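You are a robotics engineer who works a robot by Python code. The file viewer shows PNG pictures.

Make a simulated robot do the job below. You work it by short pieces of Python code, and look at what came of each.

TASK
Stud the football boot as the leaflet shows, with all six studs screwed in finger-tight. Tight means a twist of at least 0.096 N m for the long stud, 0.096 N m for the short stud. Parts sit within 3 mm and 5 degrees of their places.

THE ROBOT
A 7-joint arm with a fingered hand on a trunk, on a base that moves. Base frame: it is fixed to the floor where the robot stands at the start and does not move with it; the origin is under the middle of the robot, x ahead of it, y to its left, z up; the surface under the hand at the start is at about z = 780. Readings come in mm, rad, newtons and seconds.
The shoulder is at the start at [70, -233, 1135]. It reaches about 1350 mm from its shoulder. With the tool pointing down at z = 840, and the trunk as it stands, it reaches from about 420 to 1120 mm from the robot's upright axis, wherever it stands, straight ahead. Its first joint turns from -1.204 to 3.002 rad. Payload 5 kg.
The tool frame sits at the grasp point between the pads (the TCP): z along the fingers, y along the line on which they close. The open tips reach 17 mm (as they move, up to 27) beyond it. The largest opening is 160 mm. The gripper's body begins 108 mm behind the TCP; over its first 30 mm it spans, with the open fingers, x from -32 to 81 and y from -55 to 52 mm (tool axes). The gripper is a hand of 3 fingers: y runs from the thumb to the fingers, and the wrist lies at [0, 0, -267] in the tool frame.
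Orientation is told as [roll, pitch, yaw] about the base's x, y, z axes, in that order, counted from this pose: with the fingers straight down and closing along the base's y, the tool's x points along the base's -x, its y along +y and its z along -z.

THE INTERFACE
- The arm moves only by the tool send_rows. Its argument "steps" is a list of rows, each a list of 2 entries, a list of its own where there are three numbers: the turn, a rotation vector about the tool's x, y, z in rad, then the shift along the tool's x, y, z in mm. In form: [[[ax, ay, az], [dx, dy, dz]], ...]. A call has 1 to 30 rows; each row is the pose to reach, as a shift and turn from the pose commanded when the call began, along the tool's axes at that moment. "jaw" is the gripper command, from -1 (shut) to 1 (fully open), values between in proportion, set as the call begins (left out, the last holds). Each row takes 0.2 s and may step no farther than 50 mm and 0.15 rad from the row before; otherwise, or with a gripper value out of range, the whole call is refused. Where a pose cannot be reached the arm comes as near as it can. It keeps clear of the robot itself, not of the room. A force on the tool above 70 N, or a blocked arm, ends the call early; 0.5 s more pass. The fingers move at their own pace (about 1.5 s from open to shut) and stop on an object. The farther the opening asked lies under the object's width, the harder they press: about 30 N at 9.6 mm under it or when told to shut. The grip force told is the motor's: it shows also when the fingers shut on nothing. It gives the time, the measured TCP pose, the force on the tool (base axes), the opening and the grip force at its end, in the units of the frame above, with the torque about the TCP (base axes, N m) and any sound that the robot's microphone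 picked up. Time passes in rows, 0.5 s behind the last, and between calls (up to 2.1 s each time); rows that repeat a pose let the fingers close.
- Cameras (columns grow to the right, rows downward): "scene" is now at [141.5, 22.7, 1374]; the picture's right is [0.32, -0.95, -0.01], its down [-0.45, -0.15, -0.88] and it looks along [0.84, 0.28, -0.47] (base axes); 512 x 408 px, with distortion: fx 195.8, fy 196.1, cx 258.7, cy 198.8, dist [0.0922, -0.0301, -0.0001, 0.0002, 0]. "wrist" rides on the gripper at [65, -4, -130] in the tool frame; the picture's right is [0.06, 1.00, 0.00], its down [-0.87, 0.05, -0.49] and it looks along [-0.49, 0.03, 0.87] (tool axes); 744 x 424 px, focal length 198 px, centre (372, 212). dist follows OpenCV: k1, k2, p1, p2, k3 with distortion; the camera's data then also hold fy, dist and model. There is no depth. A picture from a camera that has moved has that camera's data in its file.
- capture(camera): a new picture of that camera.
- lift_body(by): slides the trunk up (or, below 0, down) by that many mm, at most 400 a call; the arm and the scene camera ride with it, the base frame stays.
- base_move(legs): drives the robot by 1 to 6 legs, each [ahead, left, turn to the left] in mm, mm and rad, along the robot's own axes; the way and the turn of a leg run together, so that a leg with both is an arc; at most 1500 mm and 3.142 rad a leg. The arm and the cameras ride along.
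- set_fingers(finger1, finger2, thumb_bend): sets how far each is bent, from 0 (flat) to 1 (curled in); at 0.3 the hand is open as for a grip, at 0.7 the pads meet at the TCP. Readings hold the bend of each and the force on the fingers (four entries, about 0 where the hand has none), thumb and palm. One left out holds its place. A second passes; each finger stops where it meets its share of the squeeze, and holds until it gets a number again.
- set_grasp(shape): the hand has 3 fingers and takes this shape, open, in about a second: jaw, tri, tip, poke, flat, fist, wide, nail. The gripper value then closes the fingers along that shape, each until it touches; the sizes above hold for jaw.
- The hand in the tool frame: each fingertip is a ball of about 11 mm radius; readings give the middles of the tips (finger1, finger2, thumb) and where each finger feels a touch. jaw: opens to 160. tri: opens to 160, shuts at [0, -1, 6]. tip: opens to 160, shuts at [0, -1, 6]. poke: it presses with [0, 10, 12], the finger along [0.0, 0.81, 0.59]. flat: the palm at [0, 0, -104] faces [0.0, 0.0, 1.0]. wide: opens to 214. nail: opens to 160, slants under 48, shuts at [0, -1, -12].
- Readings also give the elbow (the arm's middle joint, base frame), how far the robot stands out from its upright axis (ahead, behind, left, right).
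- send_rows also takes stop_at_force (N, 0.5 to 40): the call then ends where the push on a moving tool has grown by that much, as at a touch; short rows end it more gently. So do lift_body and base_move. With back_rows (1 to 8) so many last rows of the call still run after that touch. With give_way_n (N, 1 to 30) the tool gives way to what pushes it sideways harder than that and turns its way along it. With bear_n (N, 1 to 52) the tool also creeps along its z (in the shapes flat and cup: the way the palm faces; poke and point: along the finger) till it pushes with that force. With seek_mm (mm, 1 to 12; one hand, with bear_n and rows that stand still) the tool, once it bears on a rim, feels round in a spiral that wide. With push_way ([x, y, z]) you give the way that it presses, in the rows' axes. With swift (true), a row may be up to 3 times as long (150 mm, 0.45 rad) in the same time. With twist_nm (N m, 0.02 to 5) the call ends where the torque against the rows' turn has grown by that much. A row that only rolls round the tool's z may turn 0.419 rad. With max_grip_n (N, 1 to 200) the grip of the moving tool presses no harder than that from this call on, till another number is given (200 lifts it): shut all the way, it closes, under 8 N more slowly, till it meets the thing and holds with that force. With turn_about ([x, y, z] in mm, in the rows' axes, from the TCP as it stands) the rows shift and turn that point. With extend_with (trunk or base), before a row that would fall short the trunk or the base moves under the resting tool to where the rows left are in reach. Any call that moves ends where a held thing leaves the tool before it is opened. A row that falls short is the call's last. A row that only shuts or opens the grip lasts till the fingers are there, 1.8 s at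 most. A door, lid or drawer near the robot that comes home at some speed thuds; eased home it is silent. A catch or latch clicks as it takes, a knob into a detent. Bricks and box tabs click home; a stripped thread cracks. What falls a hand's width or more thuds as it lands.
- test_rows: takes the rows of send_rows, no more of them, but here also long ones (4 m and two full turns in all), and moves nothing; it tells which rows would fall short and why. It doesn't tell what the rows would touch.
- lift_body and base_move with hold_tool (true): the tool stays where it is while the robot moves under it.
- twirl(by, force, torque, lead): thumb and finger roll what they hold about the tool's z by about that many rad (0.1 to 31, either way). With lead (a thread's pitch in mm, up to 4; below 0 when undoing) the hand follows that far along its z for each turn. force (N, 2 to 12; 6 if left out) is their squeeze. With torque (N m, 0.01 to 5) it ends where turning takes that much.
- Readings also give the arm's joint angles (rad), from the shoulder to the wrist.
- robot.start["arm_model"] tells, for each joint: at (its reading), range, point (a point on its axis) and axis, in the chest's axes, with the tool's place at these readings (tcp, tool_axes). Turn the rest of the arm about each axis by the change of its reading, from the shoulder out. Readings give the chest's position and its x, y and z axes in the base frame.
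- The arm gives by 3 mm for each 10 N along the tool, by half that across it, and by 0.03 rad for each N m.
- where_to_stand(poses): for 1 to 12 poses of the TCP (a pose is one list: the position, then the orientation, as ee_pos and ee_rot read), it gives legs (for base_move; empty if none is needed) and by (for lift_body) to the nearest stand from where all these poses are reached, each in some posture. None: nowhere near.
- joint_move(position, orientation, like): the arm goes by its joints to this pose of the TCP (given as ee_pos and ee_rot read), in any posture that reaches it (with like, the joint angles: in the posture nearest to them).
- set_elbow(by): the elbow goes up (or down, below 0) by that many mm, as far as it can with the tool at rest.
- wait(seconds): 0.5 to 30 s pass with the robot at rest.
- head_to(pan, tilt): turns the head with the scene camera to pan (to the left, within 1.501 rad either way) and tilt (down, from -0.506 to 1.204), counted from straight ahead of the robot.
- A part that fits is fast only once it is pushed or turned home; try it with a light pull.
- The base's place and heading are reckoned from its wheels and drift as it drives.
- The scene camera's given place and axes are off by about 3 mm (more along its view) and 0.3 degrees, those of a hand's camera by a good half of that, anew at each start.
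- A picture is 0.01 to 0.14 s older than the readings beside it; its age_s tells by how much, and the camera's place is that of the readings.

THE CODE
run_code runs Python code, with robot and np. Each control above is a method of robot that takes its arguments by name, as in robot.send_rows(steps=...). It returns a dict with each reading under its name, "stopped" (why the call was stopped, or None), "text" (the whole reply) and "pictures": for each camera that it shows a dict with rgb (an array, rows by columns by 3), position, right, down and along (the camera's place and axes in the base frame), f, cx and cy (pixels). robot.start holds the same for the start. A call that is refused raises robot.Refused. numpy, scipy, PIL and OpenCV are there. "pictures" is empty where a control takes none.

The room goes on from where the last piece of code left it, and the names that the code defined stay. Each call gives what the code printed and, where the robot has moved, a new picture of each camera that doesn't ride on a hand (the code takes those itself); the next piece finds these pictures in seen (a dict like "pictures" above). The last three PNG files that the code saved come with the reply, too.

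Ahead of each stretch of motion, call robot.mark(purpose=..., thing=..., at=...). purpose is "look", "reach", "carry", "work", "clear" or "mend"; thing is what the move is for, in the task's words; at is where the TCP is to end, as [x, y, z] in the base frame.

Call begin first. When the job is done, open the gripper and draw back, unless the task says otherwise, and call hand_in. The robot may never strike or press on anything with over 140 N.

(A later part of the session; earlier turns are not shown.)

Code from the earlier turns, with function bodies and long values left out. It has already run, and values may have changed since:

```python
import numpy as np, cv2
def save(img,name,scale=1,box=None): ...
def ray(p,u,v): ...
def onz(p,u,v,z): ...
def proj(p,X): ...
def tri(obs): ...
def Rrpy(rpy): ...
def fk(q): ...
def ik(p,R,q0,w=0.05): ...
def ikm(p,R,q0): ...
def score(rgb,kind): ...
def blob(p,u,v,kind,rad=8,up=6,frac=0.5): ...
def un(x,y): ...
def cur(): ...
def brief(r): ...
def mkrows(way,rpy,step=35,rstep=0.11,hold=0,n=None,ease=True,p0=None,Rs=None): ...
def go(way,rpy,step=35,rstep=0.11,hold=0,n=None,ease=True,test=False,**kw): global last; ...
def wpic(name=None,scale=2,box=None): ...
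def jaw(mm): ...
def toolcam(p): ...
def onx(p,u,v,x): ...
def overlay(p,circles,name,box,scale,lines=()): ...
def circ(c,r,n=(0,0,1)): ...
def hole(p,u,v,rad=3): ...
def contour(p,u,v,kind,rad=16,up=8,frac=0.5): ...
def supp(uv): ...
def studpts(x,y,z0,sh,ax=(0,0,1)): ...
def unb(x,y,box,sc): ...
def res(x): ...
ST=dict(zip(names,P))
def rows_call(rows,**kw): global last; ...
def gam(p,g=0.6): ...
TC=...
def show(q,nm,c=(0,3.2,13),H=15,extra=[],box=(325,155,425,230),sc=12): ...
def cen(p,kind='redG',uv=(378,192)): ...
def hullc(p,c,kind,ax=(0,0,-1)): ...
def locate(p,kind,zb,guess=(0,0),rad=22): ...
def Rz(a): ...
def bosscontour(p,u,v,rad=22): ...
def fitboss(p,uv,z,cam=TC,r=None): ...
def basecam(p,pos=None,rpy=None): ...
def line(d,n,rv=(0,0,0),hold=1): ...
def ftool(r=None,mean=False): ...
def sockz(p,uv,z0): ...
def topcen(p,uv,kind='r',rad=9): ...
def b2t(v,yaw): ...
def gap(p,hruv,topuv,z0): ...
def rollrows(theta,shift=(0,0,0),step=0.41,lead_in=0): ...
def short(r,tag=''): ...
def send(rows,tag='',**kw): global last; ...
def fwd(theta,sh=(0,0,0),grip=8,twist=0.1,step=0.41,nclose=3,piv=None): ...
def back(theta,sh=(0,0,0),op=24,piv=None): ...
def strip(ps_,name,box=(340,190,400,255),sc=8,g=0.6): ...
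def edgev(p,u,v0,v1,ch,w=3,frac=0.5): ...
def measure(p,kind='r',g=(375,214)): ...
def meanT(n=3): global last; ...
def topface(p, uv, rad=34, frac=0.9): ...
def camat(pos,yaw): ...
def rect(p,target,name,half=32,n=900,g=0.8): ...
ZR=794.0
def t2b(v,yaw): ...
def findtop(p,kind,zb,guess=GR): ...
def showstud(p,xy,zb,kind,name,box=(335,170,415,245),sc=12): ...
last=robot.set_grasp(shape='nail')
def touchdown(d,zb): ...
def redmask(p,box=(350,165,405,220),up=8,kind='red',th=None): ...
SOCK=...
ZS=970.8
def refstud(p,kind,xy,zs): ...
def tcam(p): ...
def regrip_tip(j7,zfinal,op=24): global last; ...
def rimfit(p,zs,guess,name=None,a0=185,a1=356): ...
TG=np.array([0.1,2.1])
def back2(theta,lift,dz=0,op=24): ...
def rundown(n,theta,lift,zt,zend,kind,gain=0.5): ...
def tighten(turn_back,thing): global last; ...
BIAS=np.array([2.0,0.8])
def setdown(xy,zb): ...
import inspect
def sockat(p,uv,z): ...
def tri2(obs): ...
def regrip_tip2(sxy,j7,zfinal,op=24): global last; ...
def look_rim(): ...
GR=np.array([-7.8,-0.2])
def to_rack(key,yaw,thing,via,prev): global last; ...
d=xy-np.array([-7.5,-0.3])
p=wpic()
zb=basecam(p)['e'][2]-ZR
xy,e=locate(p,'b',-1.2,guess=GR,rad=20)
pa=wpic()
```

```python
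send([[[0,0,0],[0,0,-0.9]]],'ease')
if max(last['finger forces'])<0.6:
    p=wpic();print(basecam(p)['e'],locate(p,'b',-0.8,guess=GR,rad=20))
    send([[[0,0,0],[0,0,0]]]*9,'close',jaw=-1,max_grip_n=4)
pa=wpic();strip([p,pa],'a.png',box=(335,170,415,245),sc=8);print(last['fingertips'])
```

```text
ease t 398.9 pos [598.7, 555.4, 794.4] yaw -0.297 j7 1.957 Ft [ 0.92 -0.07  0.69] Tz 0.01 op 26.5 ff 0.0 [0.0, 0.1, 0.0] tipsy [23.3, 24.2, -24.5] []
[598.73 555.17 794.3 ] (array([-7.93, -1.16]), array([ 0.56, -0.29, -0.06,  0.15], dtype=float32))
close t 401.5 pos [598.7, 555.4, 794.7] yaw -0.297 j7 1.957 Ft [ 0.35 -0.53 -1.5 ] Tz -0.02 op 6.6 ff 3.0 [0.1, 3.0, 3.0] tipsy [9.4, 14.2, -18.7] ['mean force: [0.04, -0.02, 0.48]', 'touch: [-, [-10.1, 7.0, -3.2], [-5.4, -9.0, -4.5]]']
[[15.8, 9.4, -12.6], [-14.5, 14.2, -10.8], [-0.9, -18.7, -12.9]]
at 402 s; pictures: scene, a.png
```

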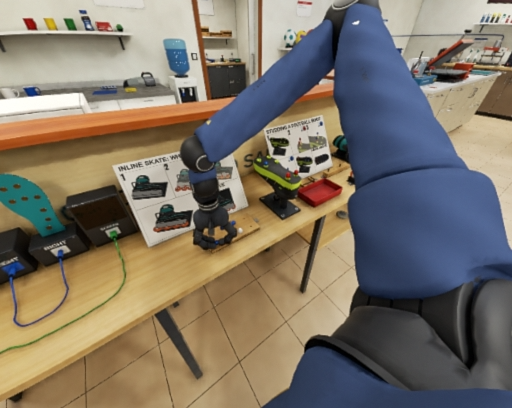

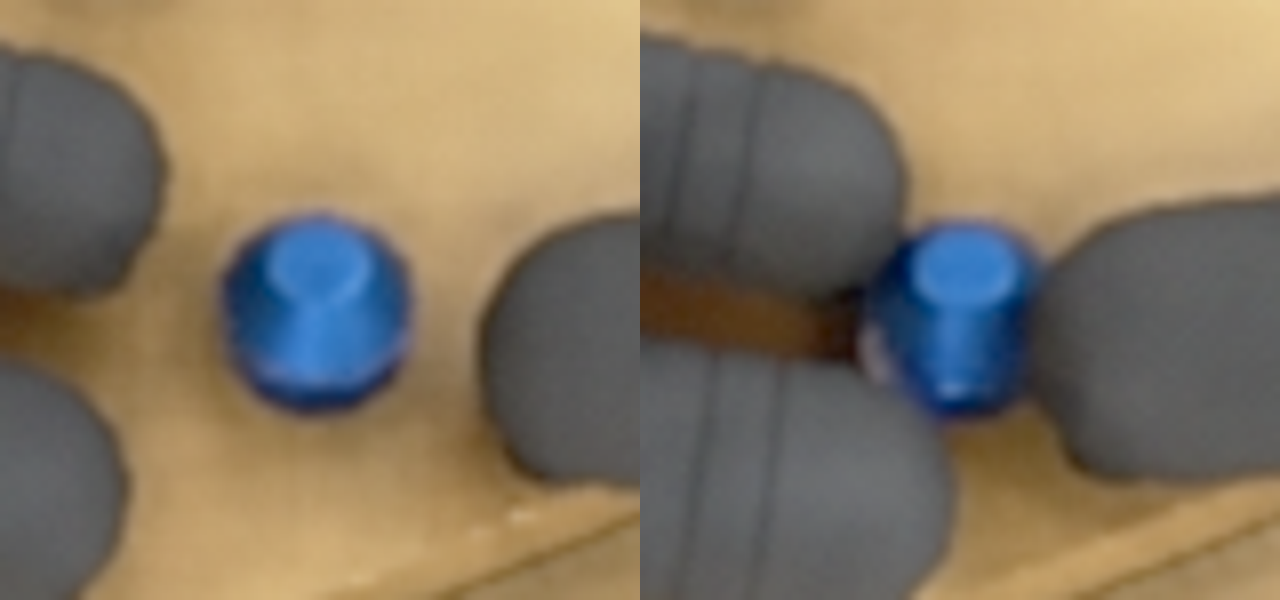

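```python
robot.mark(purpose="carry",thing="short blue stud to the right ball socket",at=[778,213,976])
send([[[0,0,0],[0,0,-z]] for z in (2,5,10,17,25)],'lift')
pb=wpic('b.png',3,(220,100,530,350));strip([pa,pb],'c.png',box=(335,170,415,245),sc=8)
show(pb,'a.png',c=(-7.6,-1.3,0.3),H=11.8,box=(315,160,435,250),sc=9);print(last['fingertips'])
```

```text
lift t 403.0 pos [600.6, 554.3, 817.6] yaw -0.297 j7 1.957 Ft [-0.03  0.22  0.6 ] Tz 0.01 op 6.4 ff 2.7 [0.0, 2.6, 2.7] tipsy [9.4, 14.2, -18.7] ['touch: [-, [-9.6, 6.5, -3.4], [-5.1, -9.0, -4.7]]']
[[15.8, 9.4, -12.6], [-14.5, 14.2, -10.8], [-0.9, -18.7, -12.9]]
at 403 s; pictures: scene, b.png, c.png, a.png
```

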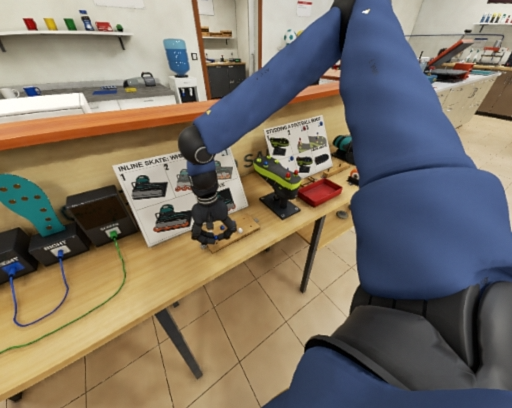

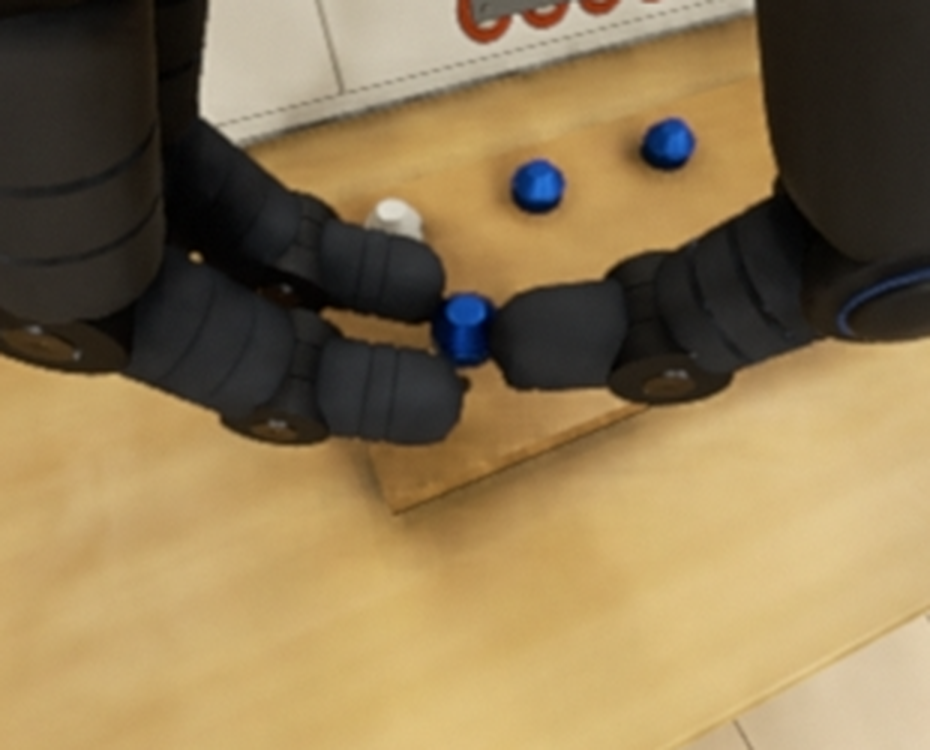

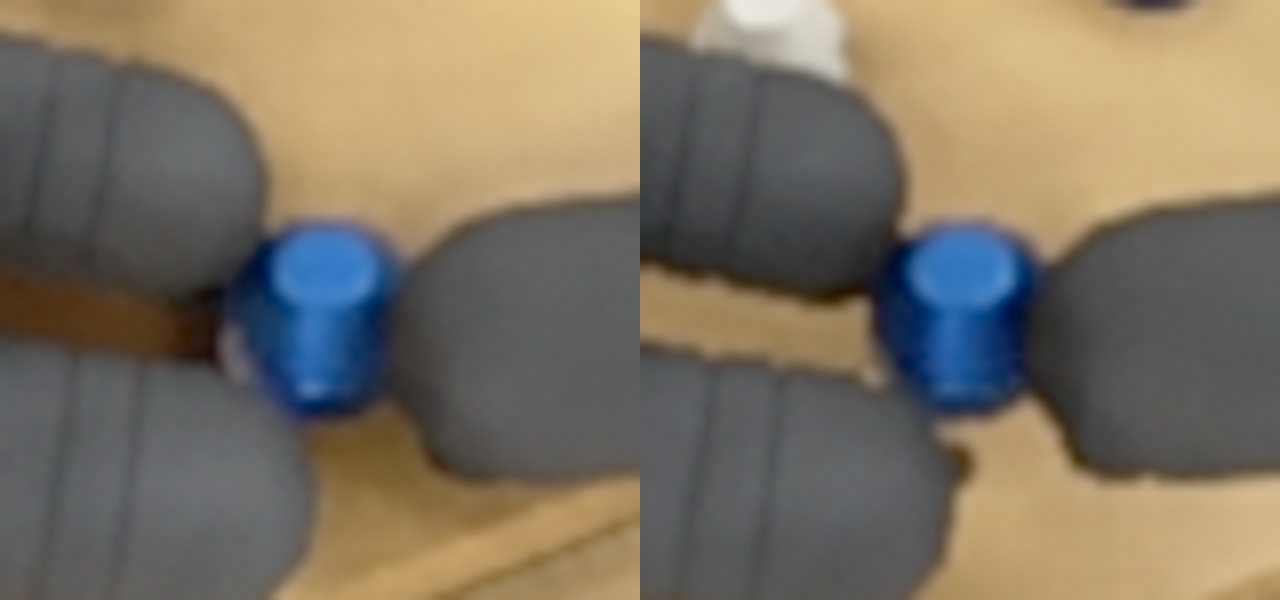

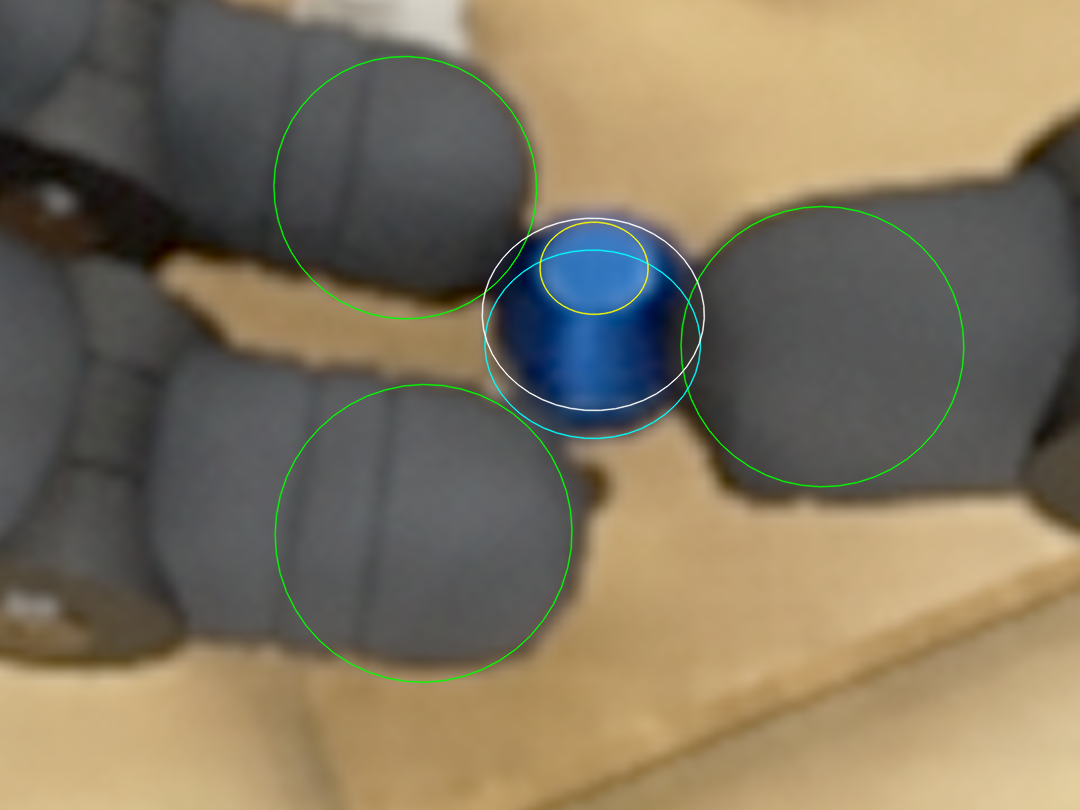

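```python
def to_sock(key,yaw,via,view=(18,-9)):
    tg=np.array(SOCK[key][:2])-t2b(view,yaw)
    rows=mkrows(via+[[*tg,1003]],[0,0,yaw],step=32,hold=1)
    t=robot.test_rows(steps=rows)['text'].split('\n')[0];print(len(rows),t,tg)
    if not t.startswith('every'): return None,None
    send(rows,'carry')
    p=wpic('b.png',3,(220,100,530,350))
    z0=basecam(p)['e'][2]-ZS
    b,h=sockat(p,proj(TC,[*view,z0])[0],z0);print(z0,b,h)
    s=np.r_[(b[:2]+h[:2])/2,z0]
    return p,s
p,s=to_sock('mr',-0.78,[[612,525,880],[680,400,980],[755,280,1012]])
show(p,'a.png',c=(-7.7,-1.4,0.3),H=11.8,extra=[(circ(s,10.1),(255,0,255))],box=(315,185,435,285),sc=9)
```

```text
21 every row is in reach [803.43 202.54]
carry t 407.5 pos [803.4, 203.6, 1005.2] yaw -0.778 j7 1.48 Ft [ 0.21 -0.35 -0.1 ] Tz -0.01 op 6.0 ff 2.8 [0.1, 2.9, 2.8] tipsy [9.4, 14.2, -18.7] ['touch: [-, [-9.9, 8.5, -2.7], [-4.7, -8.4, -5.2]]']
34.88612580572351 [ 18.86 -10.72  10.26] [ 19.29 -10.9   34.89]
at 407 s; pictures: scene, b.png, a.png
```

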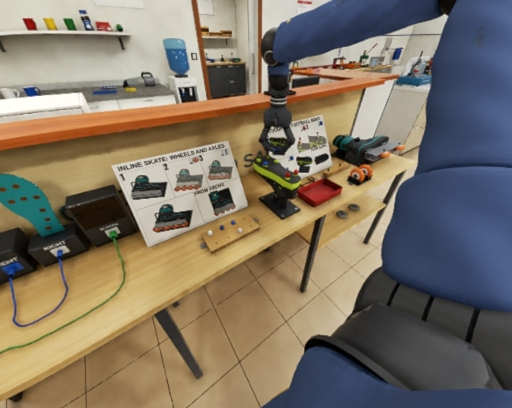

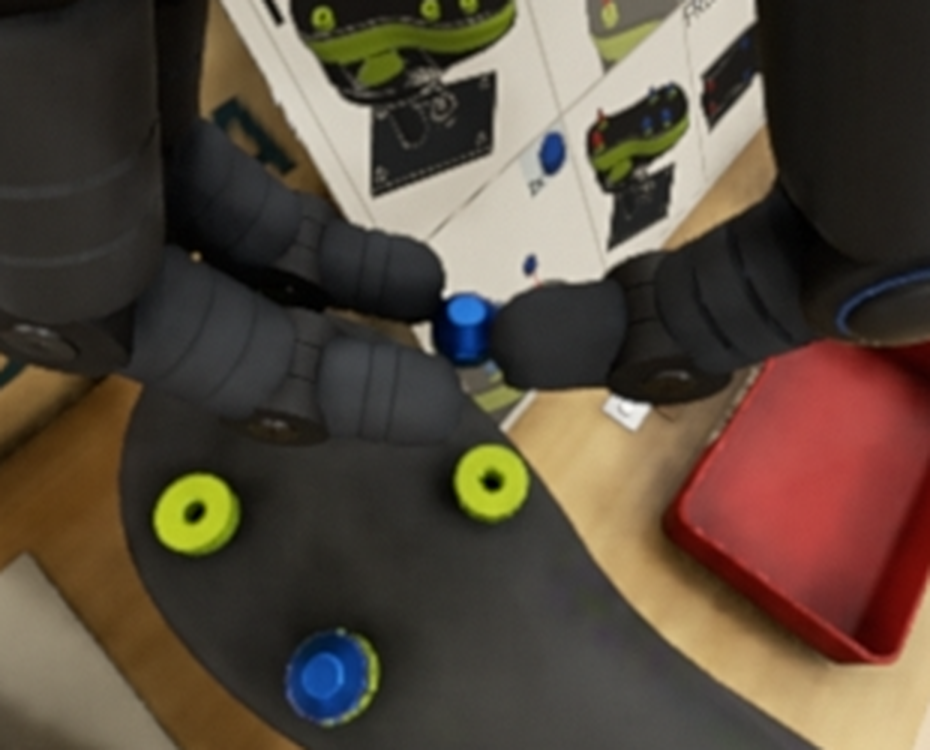

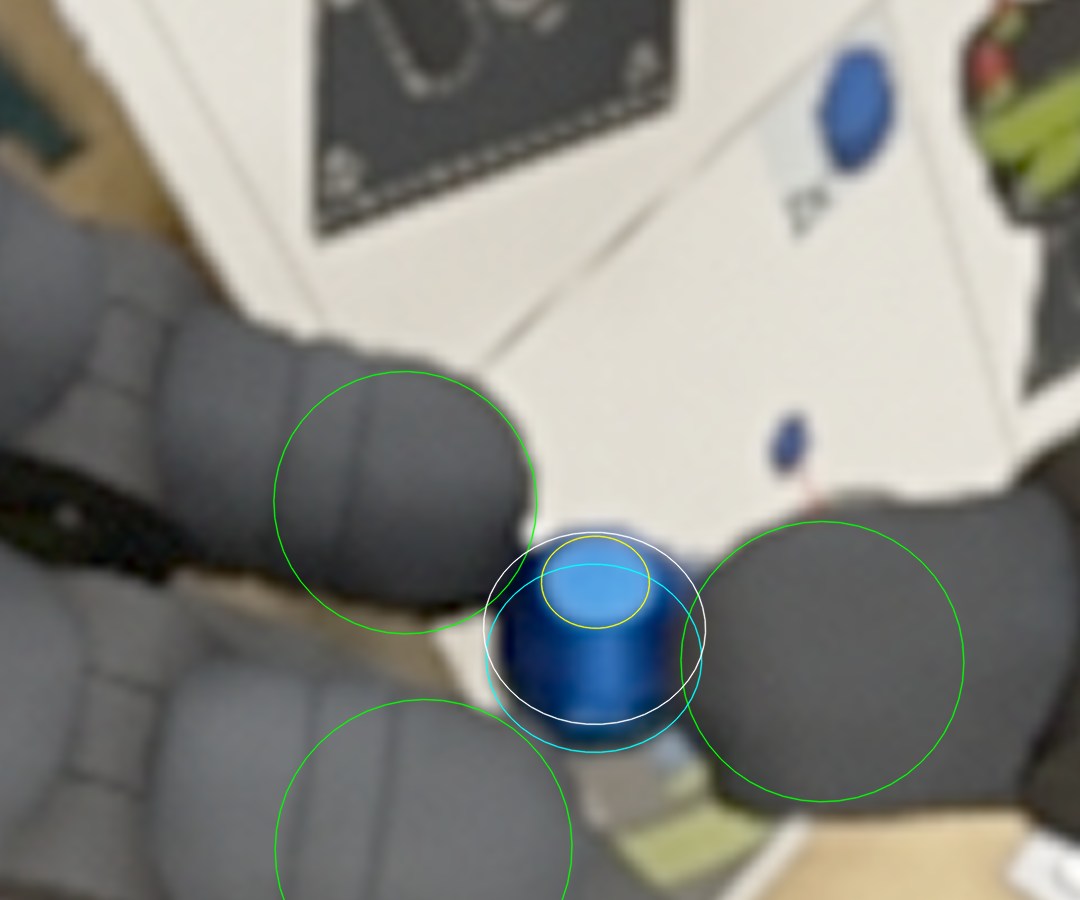

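```python
def over(p,s,SX,refkey,zb=0.3):
    c=basecam(p);r0=c['R'].T@(np.r_[SOCK[refkey][:2],ZS]-c['e'])
    uv=hole(p,*proj(TC,r0)[0],5);ref=onz(TC,*uv,s[2]);print('ref',r0,ref)
    d=np.r_[s[:2]-SX,s[2]-13.5];print('d',d)
    send(line(d,4),'over')
    p1=wpic('b.png',3,(220,100,530,350));zs=basecam(p1)['e'][2]-ZS
    show(p1,'a.png',c=(*SX,zb),H=11.8,extra=[(circ([*SX,zs],10.1),(255,0,255)),(circ([*SX,zs+7.5],10.1),(255,0,255))],box=(315,160,435,250),sc=9)
    try: print('zs',zs,'rim',rimfit(p1,zs,SX,a0=185,a1=270))
    except Exception as e: print('rim fail',e)
    uvh=hole(p1,*proj(TC,[ref[0]-d[0],ref[1]-d[1],zs])[0],4)
    for z in (zs-1,zs,zs+1):
        q=onz(TC,*uvh,z);print(round(z,1),q,'sock->',q[:2]+s[:2]-ref[:2])
    return p1,zs
SX=np.array([-7.7,-1.4])
p1,zs=over(p,s,SX,'tl')
```

```text
ref [30.99 68.57 34.29] [32.74 69.11 34.89]
d [26.78 -9.41 21.39]
over t 408.8 pos [778.5, 216.3, 981.8] yaw -0.775 j7 1.545 Ft [ 0.07  0.5  -0.5 ] Tz -0.03 op 6.0 ff 2.9 [0.0, 3.0, 2.9] tipsy [9.4, 14.2, -18.7] ['touch: [-, [-10.4, 7.9, -2.3], [-5.5, -8.9, -4.9]]']
zs 10.980033944979482 rim (array([-9.63, -2.26]), 13, np.float64(0.15633052832673508))
10.0 [ 4.09 77.75  9.98] sock-> [-9.57 -2.17]
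11.0 [ 3.66 78.33 10.98] sock-> [-10.    -1.58]
12.0 [ 3.22 78.92 11.98] sock-> [-10.44  -1.  ]
at 409 s; pictures: scene, b.png, a.png
```

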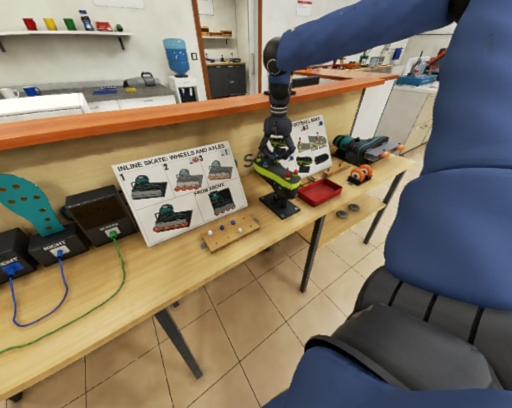

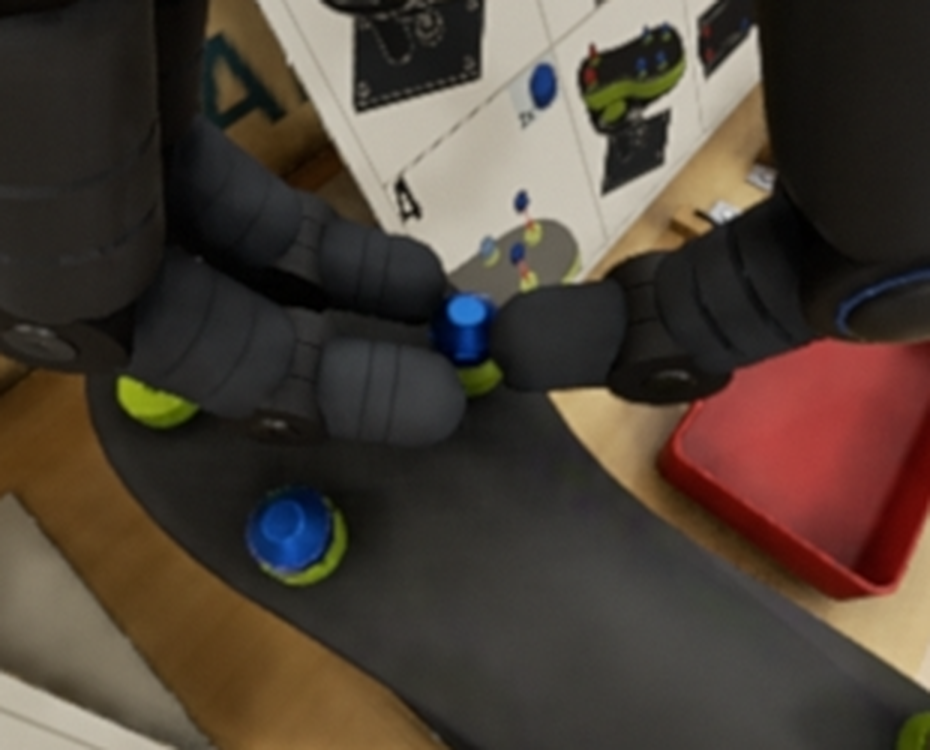

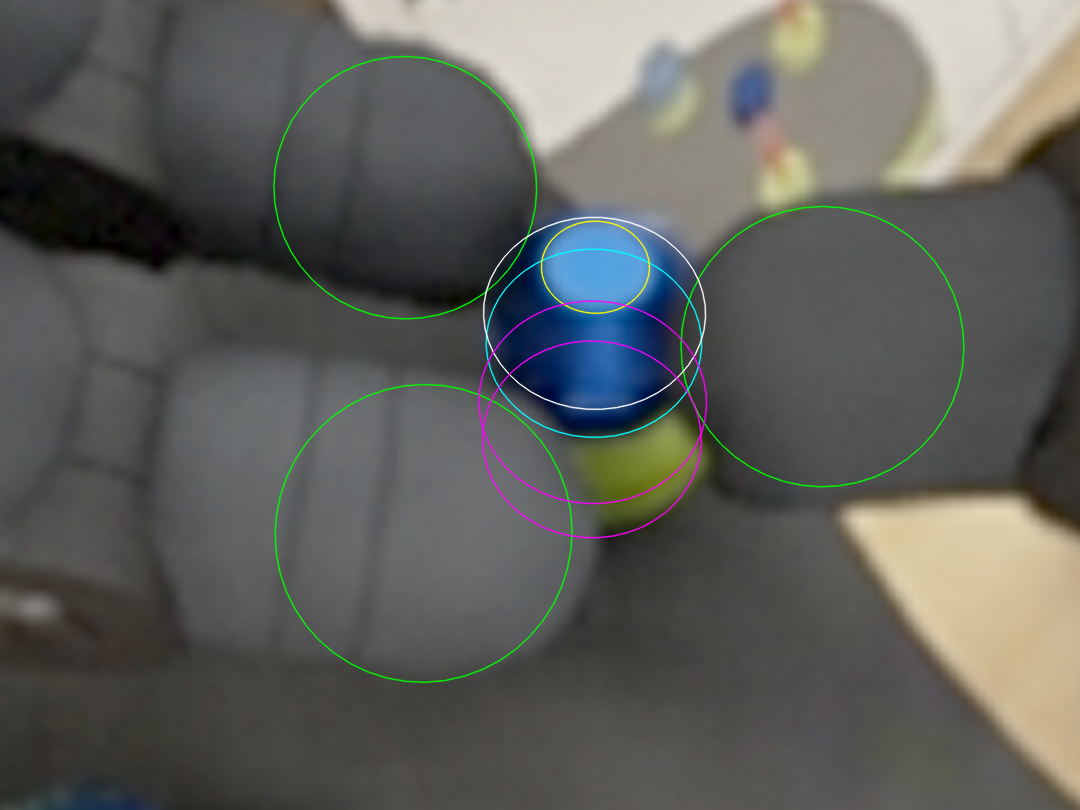

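```python
rows=[[[0,0,0],[-1.2,-0.7,z]] for z in (0.7,2,3,4,5,6,7,8)]
send(rows,'lower',stop_at_force=1.8)
p2=wpic();zs=basecam(p2)['e'][2]-ZS;print(zs,last['stopped'])
show(p2,'a.png',c=(*SX,0.3),H=11.8,extra=[(circ([*SX,zs],10.1),(255,0,255)),(circ([*SX,zs+7.5],10.1),(255,0,255))],box=(315,160,435,250),sc=9)
print(rimfit(p2,zs,SX,a0=185,a1=270))
```

```text
lower t 410.6 pos [778.2, 214.5, 979.4] yaw -0.776 j7 1.545 Ft [-0.56 -0.01 -1.5 ] Tz -0.03 op 6.3 ff 3.2 [0.1, 3.6, 3.5] tipsy [9.4, 14.2, -18.7] ['touch: [-, [-10.1, 8.2, -3.2], [-5.5, -8.7, -3.5]]', "stopped in row 6: the force on the tool changed by as much as was asked; the commanded pose now lies on the row's line, as far along as the tool got"]
8.1505860638905 stopped in row 6: the force on the tool changed by as much as was asked; the commanded pose now lies on the row's line, as far along as the tool got
(array([-9.54, -0.22]), 7, np.float64(0.03218376047923061))
at 411 s; pictures: scene, a.png
```

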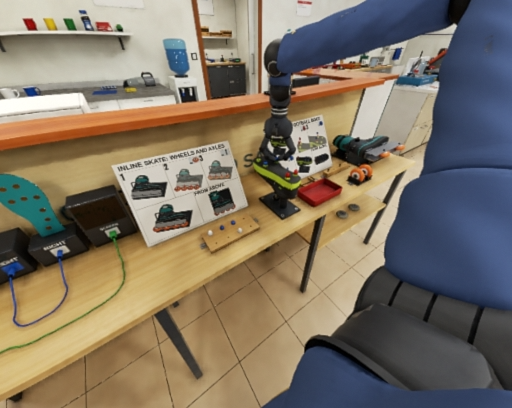

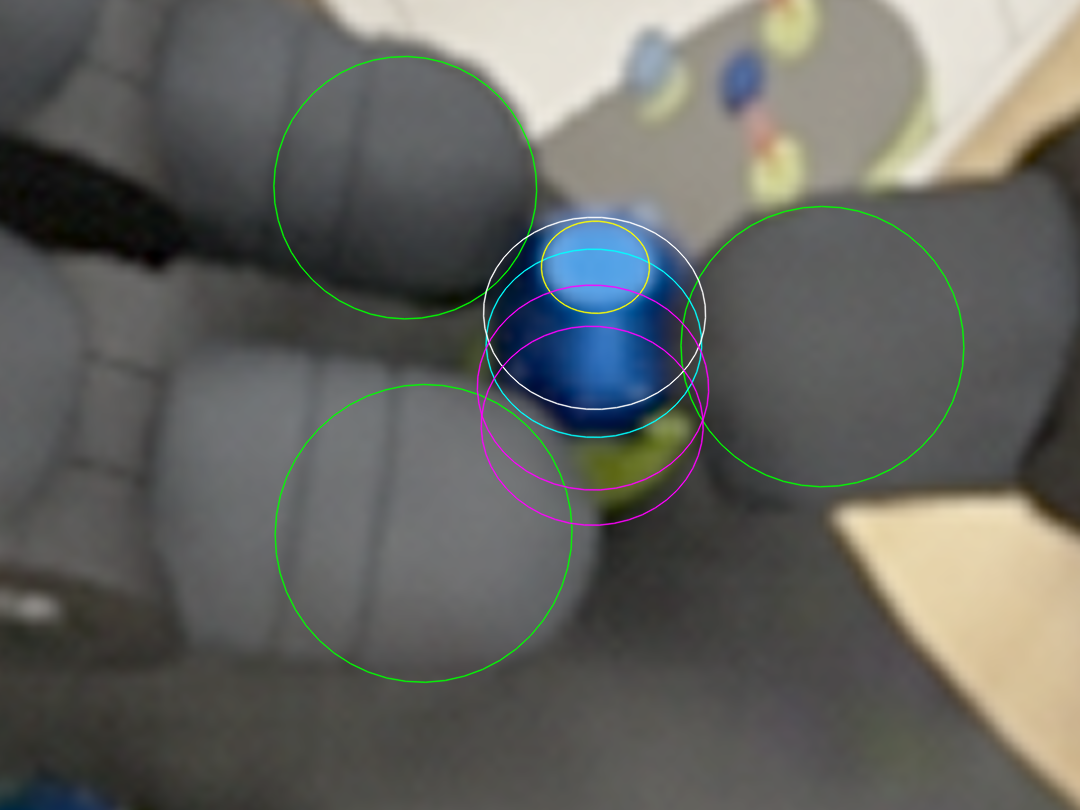

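```python
robot.mark(purpose="work",thing="short blue stud in the right ball socket",at=list(last['ee_pos']))
send(rollrows(1.3,step=0.165),'turn',bear_n=1.5,turn_about=[-8.0,-0.4,0],twist_nm=0.1)
p3=wpic('b.png',3,(220,100,530,350));zs=basecam(p3)['e'][2]-ZS;print(zs,last['stopped'])
show(p3,'a.png',c=(*SX,0.3),H=11.8,extra=[(circ([*SX,zs],10.1),(255,0,255)),(circ([*SX,zs+7.5],10.1),(255,0,255))],box=(315,160,435,250),sc=9)
try: print(rimfit(p3,zs,SX,a0=185,a1=270))
except Exception as e: print(e)
```

```text
turn t 412.8 pos [787.6, 215.7, 977.3] yaw -2.08 j7 2.806 Ft [ 1.65  1.93 -2.11] Tz 0.02 op 5.8 ff 3.6 [0.0, 4.5, 3.1] tipsy [9.4, 14.2, -17.4] ['touch: [-, [-9.0, 8.3, -1.9], [-6.0, -9.4, -2.9]]']
6.379152835232162 None
(array([-7.36, -0.54]), 10, np.float64(0.07594061911090234))
at 413 s; pictures: scene, b.png, a.png
```

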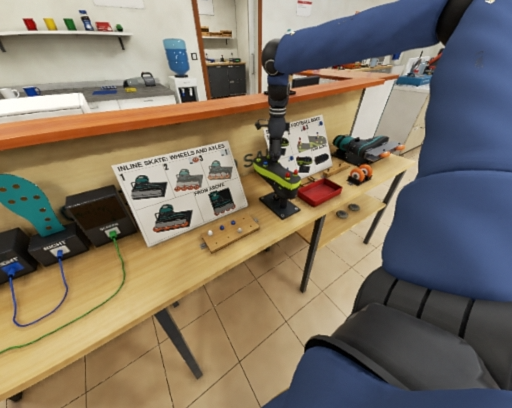

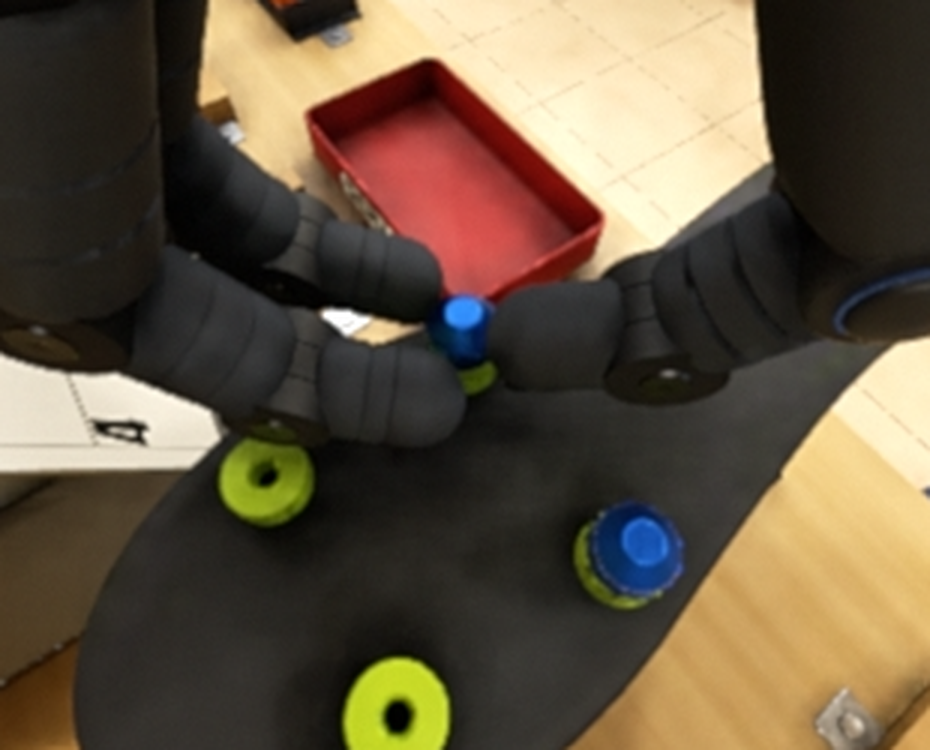

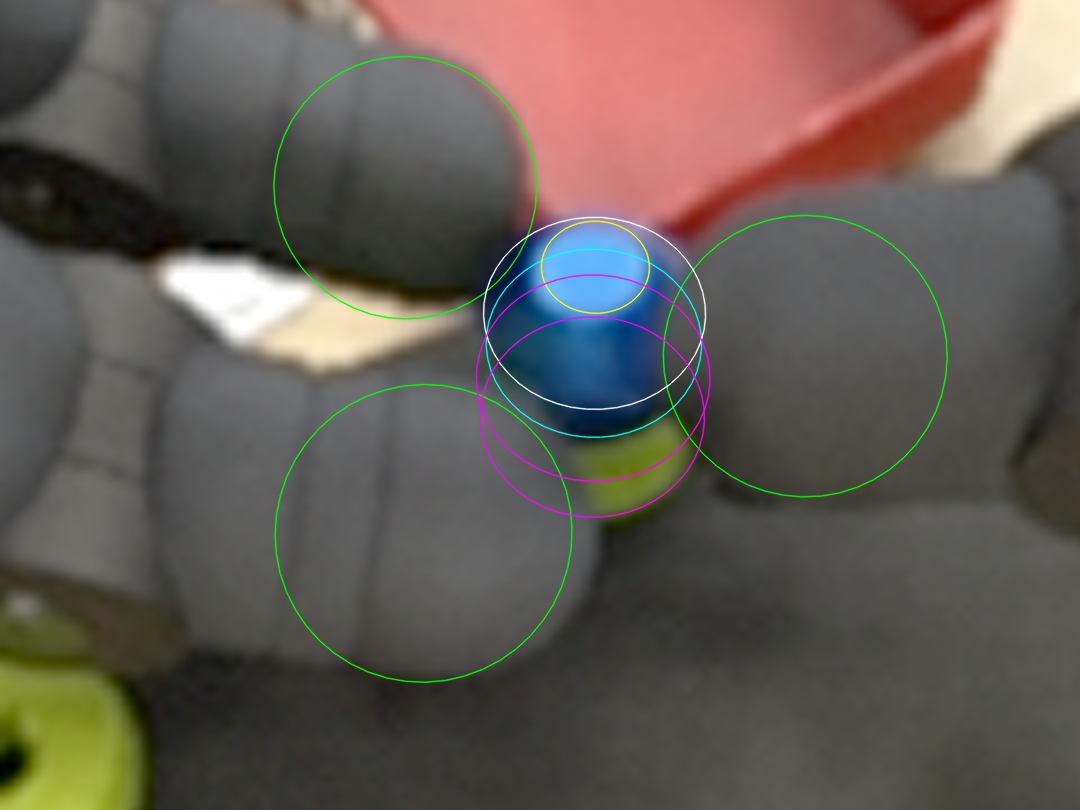

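```python
robot.mark(purpose="reach",thing="short blue stud in the right ball socket",at=[784,211,988])
q=regrip_tip2([-7.3,-0.7],-2.7,988.5)
p,zs,xy,ok=look_rim()
strip([q,p],'a.png',box=(330,170,410,275),sc=7);save(np.rot90(p['rgb'],2),'b.png',3,(220,60,530,350));print(last['fingertips'])
```

```text
up t 415.1 pos [781.2, 211.9, 1017.4] yaw -2.078 j7 2.803 Ft [-0.9  -0.18  0.5 ] Tz 0.0 op 25.0 ff 0.0 [0.0, 0.1, 0.0] tipsy [22.6, 23.6, -24.2] []
 t 416.1 pos [780.7, 211.7, 1018.5] yaw -2.078 j7 2.803 Ft [ 0.4 -0.1  0.6] Tz 0.03 op 157.5 ff 0.1 [0.0, 0.0, 0.1] tipsy [86.4, 85.9, -89.8] []
swing t 420.2 pos [782.9, 212.5, 985.9] yaw -2.859 j7 -2.541 Ft [ 0.13 -0.07  0.3 ] Tz -0.02 op 25.2 ff 0.0 [0.0, 0.0, 0.0] tipsy [23.9, 23.3, -24.2] []
   plane 16.4 stud [0.69 1.91] 14 0.15
[[14.8, 23.9, 5.7], [-15.6, 23.3, 5.9], [-0.5, -24.2, 5.3]]
at 420 s; pictures: scene, a.png, b.png
```

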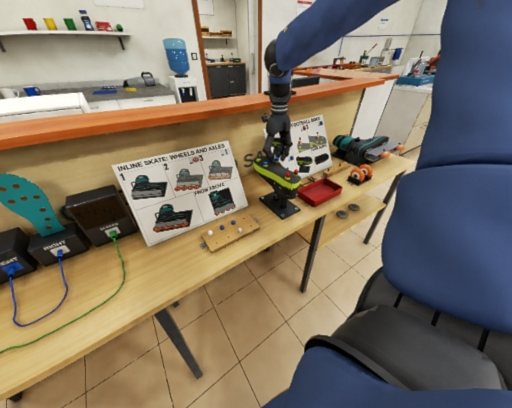

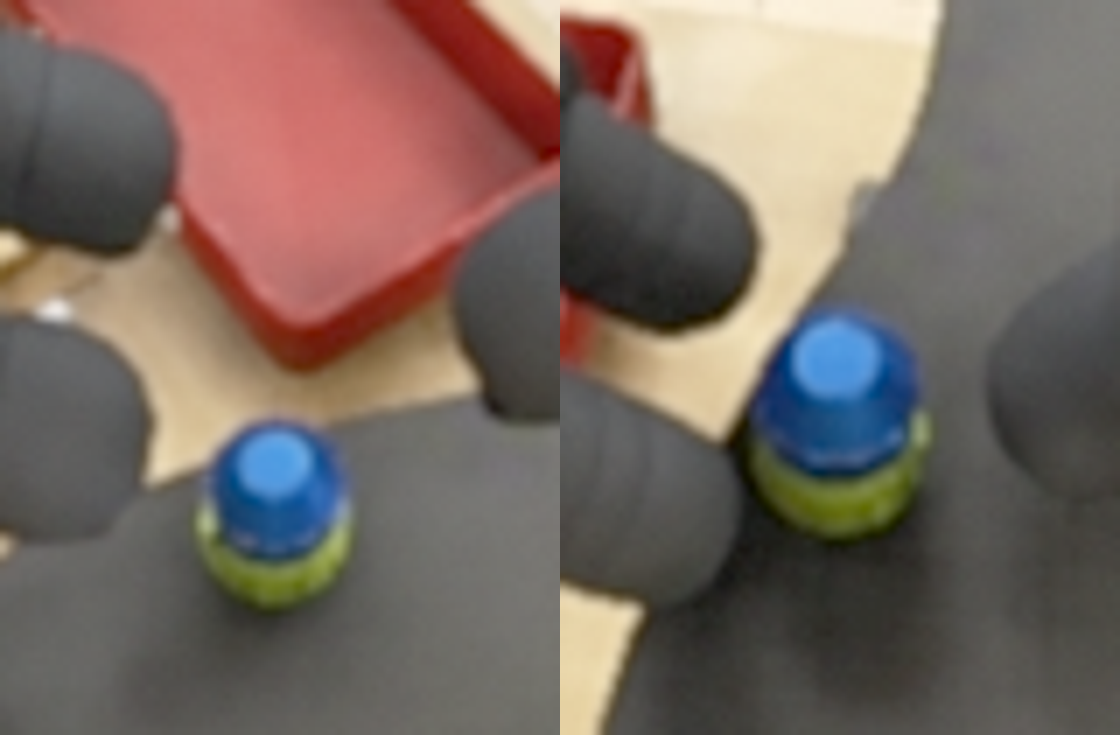

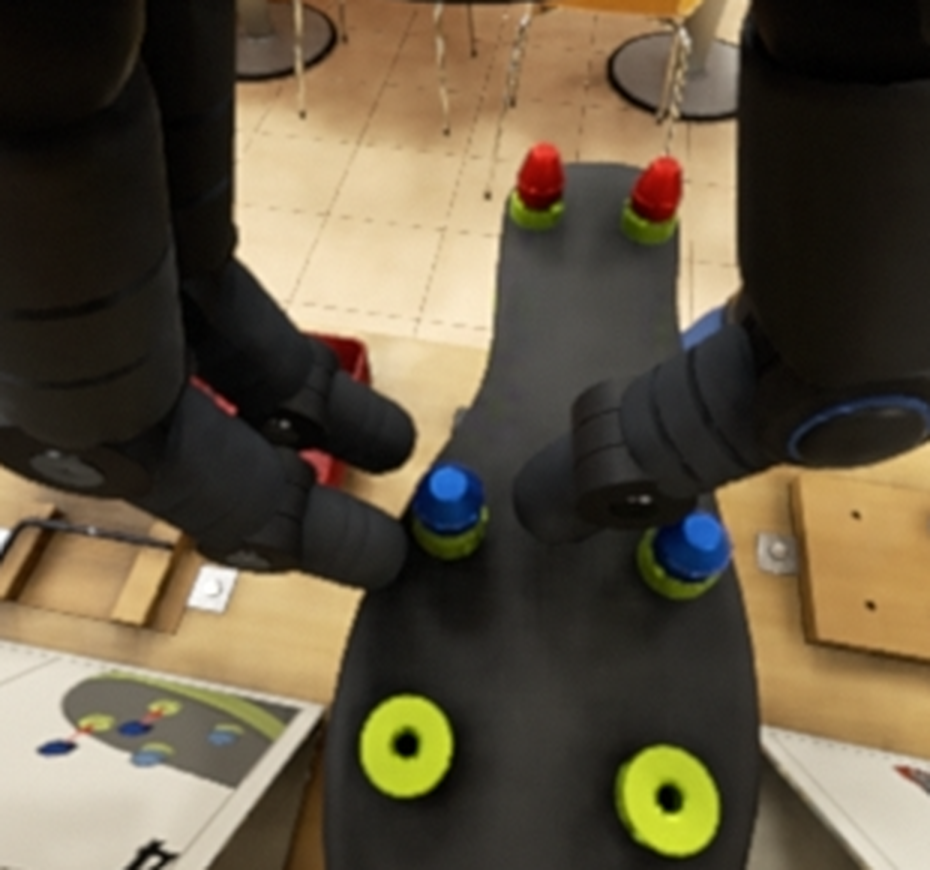

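```python
def onx(u,v,x):
    o,dd=ray(TC,743-(u/3+220),423-(v/3+60));return o+dd*(x-o[0])/dd[0]
print('f1 hub',onx(250,555,26),'f2 hub',onx(283,430,-4),'thumb hub',onx(632,505,14),'f1 pip',onx(62,465,28),'th pip',onx(860,430,16))
```

```text
f1 hub [ 26.    40.94 -12.31] f2 hub [ -4.    40.17 -12.91] thumb hub [ 14.   -36.   -21.63] f1 pip [ 28.    55.41 -53.76] th pip [ 16.   -60.11 -55.94]
at 420 s; pictures: none, as the robot has not moved
```

```python
robot.mark(purpose="work",thing="screw the short blue stud into the right ball socket",at=[783,212,986])
sh=rundown(4,5.5,0,16.5,14.8,'b')
if not last['stopped']:
    p,zs,xy,ok=look_rim()
else: p=wpic()
strip(sh+[p],'a.png',box=(345,195,395,268),sc=6)
```

```text
plane 16.4 stud [0.64 1.68] 10 0.09
fwd t 425.0 pos [781.0, 212.5, 986.7] yaw -2.082 j7 2.782 Ft [-2.05 -3.45 -1.07] Tz -0.04 op 6.6 ff 8.0 [4.3, 5.3, 7.7] tipsy [12.1, 10.3, -14.7] ['touch: [[8.7, 7.6, 6.5], [-8.0, 6.3, 6.3], [0.5, -6.0, 3.5]]']
back t 429.6 pos [783.1, 212.3, 986.7] yaw -2.856 j7 -2.471 Ft [0.56 0.26 1.  ] Tz -0.01 op 23.6 ff 0.2 [0.1, 0.0, 0.0] tipsy [21.8, 23.9, -23.8] []
   plane 17.0 stud [-0.42  2.31] 13 0.1
fwd t 434.5 pos [780.8, 211.8, 986.1] yaw -2.079 j7 2.78 Ft [ 2.83 -1.69 -0.31] Tz 0.0 op 4.3 ff 8.0 [6.7, 3.8, 7.1] tipsy [11.0, 11.9, -15.7] ['touch: [[7.7, 6.4, 6.0], [-8.0, 7.7, 5.8], [-0.6, -4.7, 3.8]]']
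back t 439.2 pos [782.4, 212.5, 985.5] yaw -2.85 j7 -2.478 Ft [ 1.07 -0.1  -0.61] Tz 0.03 op 23.0 ff 0.0 [0.1, 0.0, 0.0] tipsy [23.2, 22.2, -24.8] []
   plane 13.7 stud [1.43 1.48] 9 0.13
fwd t 443.2 pos [782.3, 212.1, 984.9] yaw -2.083 j7 2.784 Ft [ 0.51 -2.35  0.29] Tz 0.03 op 4.0 ff 7.9 [3.9, 4.9, 9.0] tipsy [10.9, 10.8, -14.3] ['touch: [[8.0, 7.2, 6.6], [-8.9, 6.5, 7.0], [-0.1, -5.2, 5.0]]']
back t 447.8 pos [783.8, 211.9, 984.6] yaw -2.853 j7 -2.471 Ft [ 0.22 -0.04 -0.2 ] Tz 0.01 op 23.8 ff 0.2 [0.0, 0.0, 0.0] tipsy [22.5, 23.3, -24.6] []
   plane 13.6 stud [-2.41  0.17] 2 0.0
cannot locate
   plane 13.6 stud [-0.31  1.28] 16 0.11
at 448 s; pictures: scene, a.png
```

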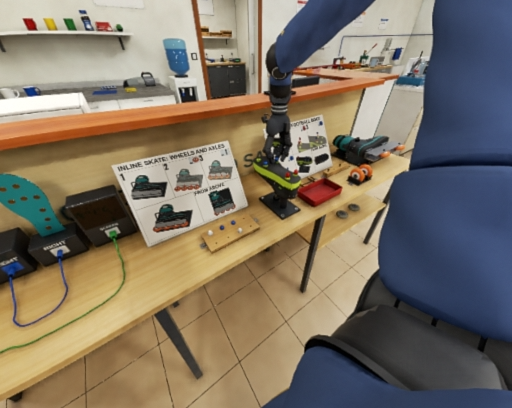

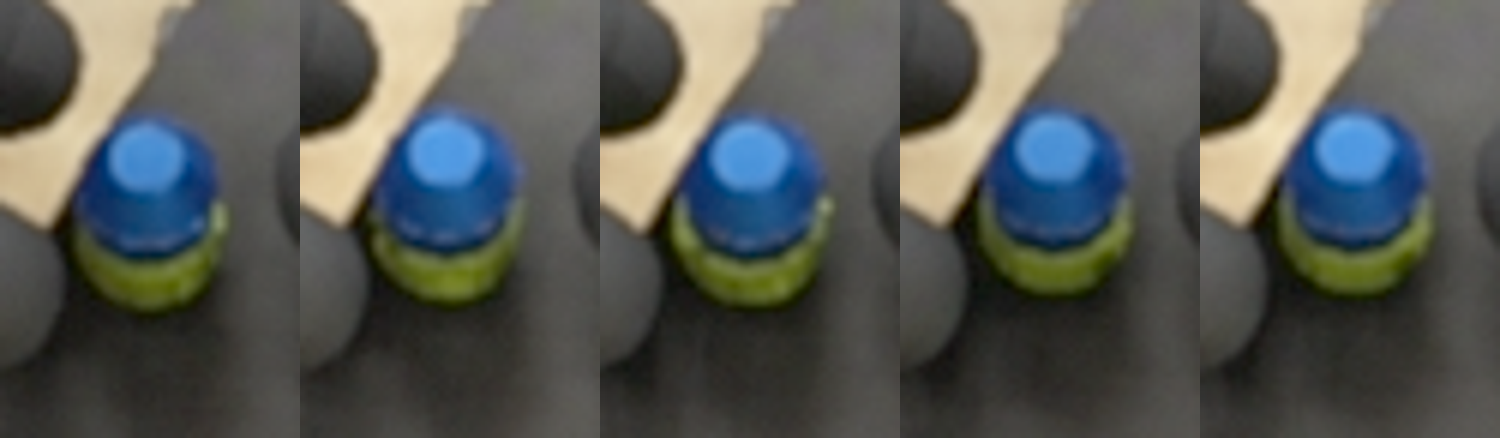

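```python
src=inspect.getsource(rimfit).replace('pr[k]<55','pr[k]<42');exec(src)
sh=rundown(1,5.5,0,14.6,14.6,'b')
if not last['stopped'] and last['opening']>15:
    p,zs,xy,ok=look_rim();sh.append(p)
    d=np.clip((xy-TG)*0.5,-0.8,0.8) if ok else np.zeros(2)
    fwd(5.5,sh=(d[0],d[1],0),twist=0.06)
    print(last['stopped'])
strip(sh+[wpic()],'a.png',box=(345,195,395,268),sc=7)
```

```text
plane 13.6 stud [-0.34  1.37] 25 0.25
fwd t 452.5 pos [781.8, 211.6, 985.6] yaw -2.079 j7 2.779 Ft [ 3.82 -1.56 -0.51] Tz 0.02 op 4.7 ff 7.9 [7.2, 3.6, 8.1] tipsy [9.9, 11.7, -15.3] ['touch: [[8.0, 5.6, 6.2], [-7.5, 9.2, 6.1], [-0.1, -4.7, 4.5]]']
back t 457.4 pos [784.4, 213.9, 985.5] yaw -2.857 j7 -2.468 Ft [-0.07 -0.12  0.4 ] Tz -0.02 op 24.2 ff 0.0 [0.1, 0.0, 0.1] tipsy [23.1, 22.7, -23.9] []
   plane 15.0 stud [-0.99  2.35] 18 0.1
fwd t 462.8 pos [780.3, 213.0, 988.9] yaw -2.08 j7 2.784 Ft [ 1.77 -2.37 -1.5 ] Tz 0.07 op 4.0 ff 7.9 [6.3, 4.6, 4.4] tipsy [2.9, 14.3, -13.6] ['touch: [[8.8, 3.3, 8.3], [-8.1, 8.4, 7.7], [1.2, -4.6, 7.6]]', 'stopped in row 17: the torque grew by the amount asked; the commanded pose is now the measured one']
stopped in row 17: the torque grew by the amount asked; the commanded pose is now the measured one
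at 463 s; pictures: scene, a.png
```

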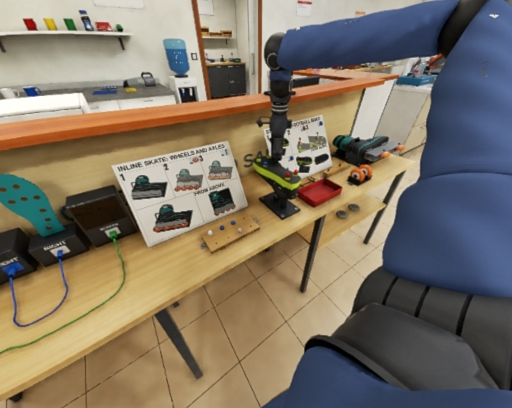

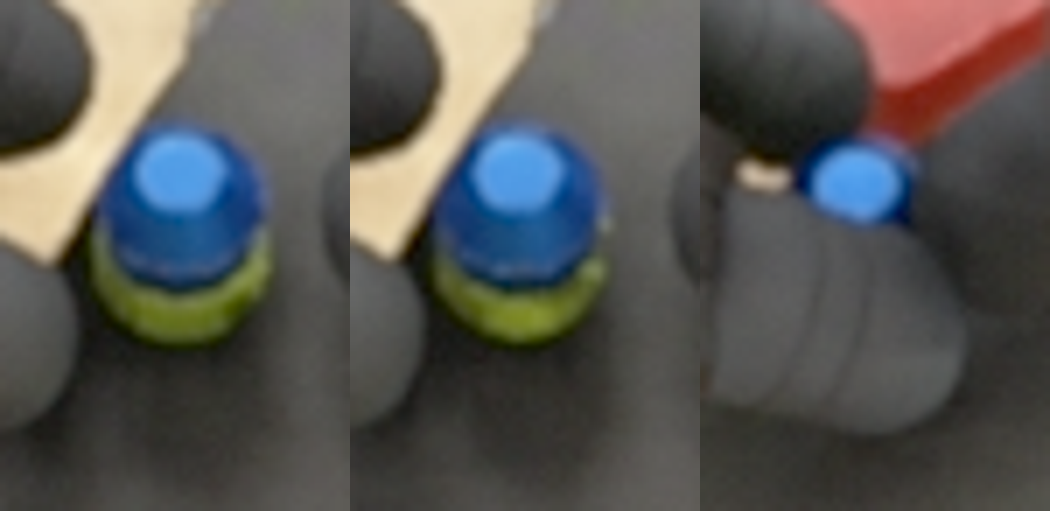

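```python
exec(inspect.getsource(tighten).replace('twist_nm=0.15','twist_nm=0.175'))
robot.mark(purpose="work",thing="tighten the short blue stud in the right ball socket",at=[782,211,985])
back2(0.9,0,2.5)
tighten(0,"tighten the short blue stud in the right ball socket")
```

```text
back t 465.2 pos [778.7, 209.9, 985.4] yaw -1.176 j7 1.944 Ft [ 0.02 -0.32  0.2 ] Tz -0.01 op 24.7 ff 0.1 [0.0, 0.0, 0.1] tipsy [23.1, 21.6, -23.2] []
   plane 14.8 stud [-2.53  3.66] 22 0.15
grip t 466.7 pos [780.7, 208.4, 984.6] yaw -1.176 j7 1.943 Ft [ 1.49 -3.06  0.01] Tz 0.03 op 5.1 ff 14.2 [5.2, 5.5, 13.6] tipsy [12.3, 11.9, -13.8] ['mean force: [-0.7, -0.22, 0.31]', 'touch: [[7.3, 8.8, 4.9], [-8.3, 8.5, 5.5], [0.9, -5.2, 5.0]]']
tight t 473.3 pos [780.9, 211.3, 985.8] yaw -1.934 j7 2.681 Ft [ 1.24 -7.43 -0.3 ] Tz 0.2 op 4.8 ff 13.7 [12.9, 7.3, 14.3] tipsy [8.2, 12.9, -13.8] ['touch: [[9.1, 6.5, 5.7], [-8.0, 8.2, 4.9], [-1.9, -4.5, 4.6]]']
T [[0.01], [0.03], [0.16]] F [ 1.81 -6.69 -0.09]
at 474 s; pictures: scene, a.png
```

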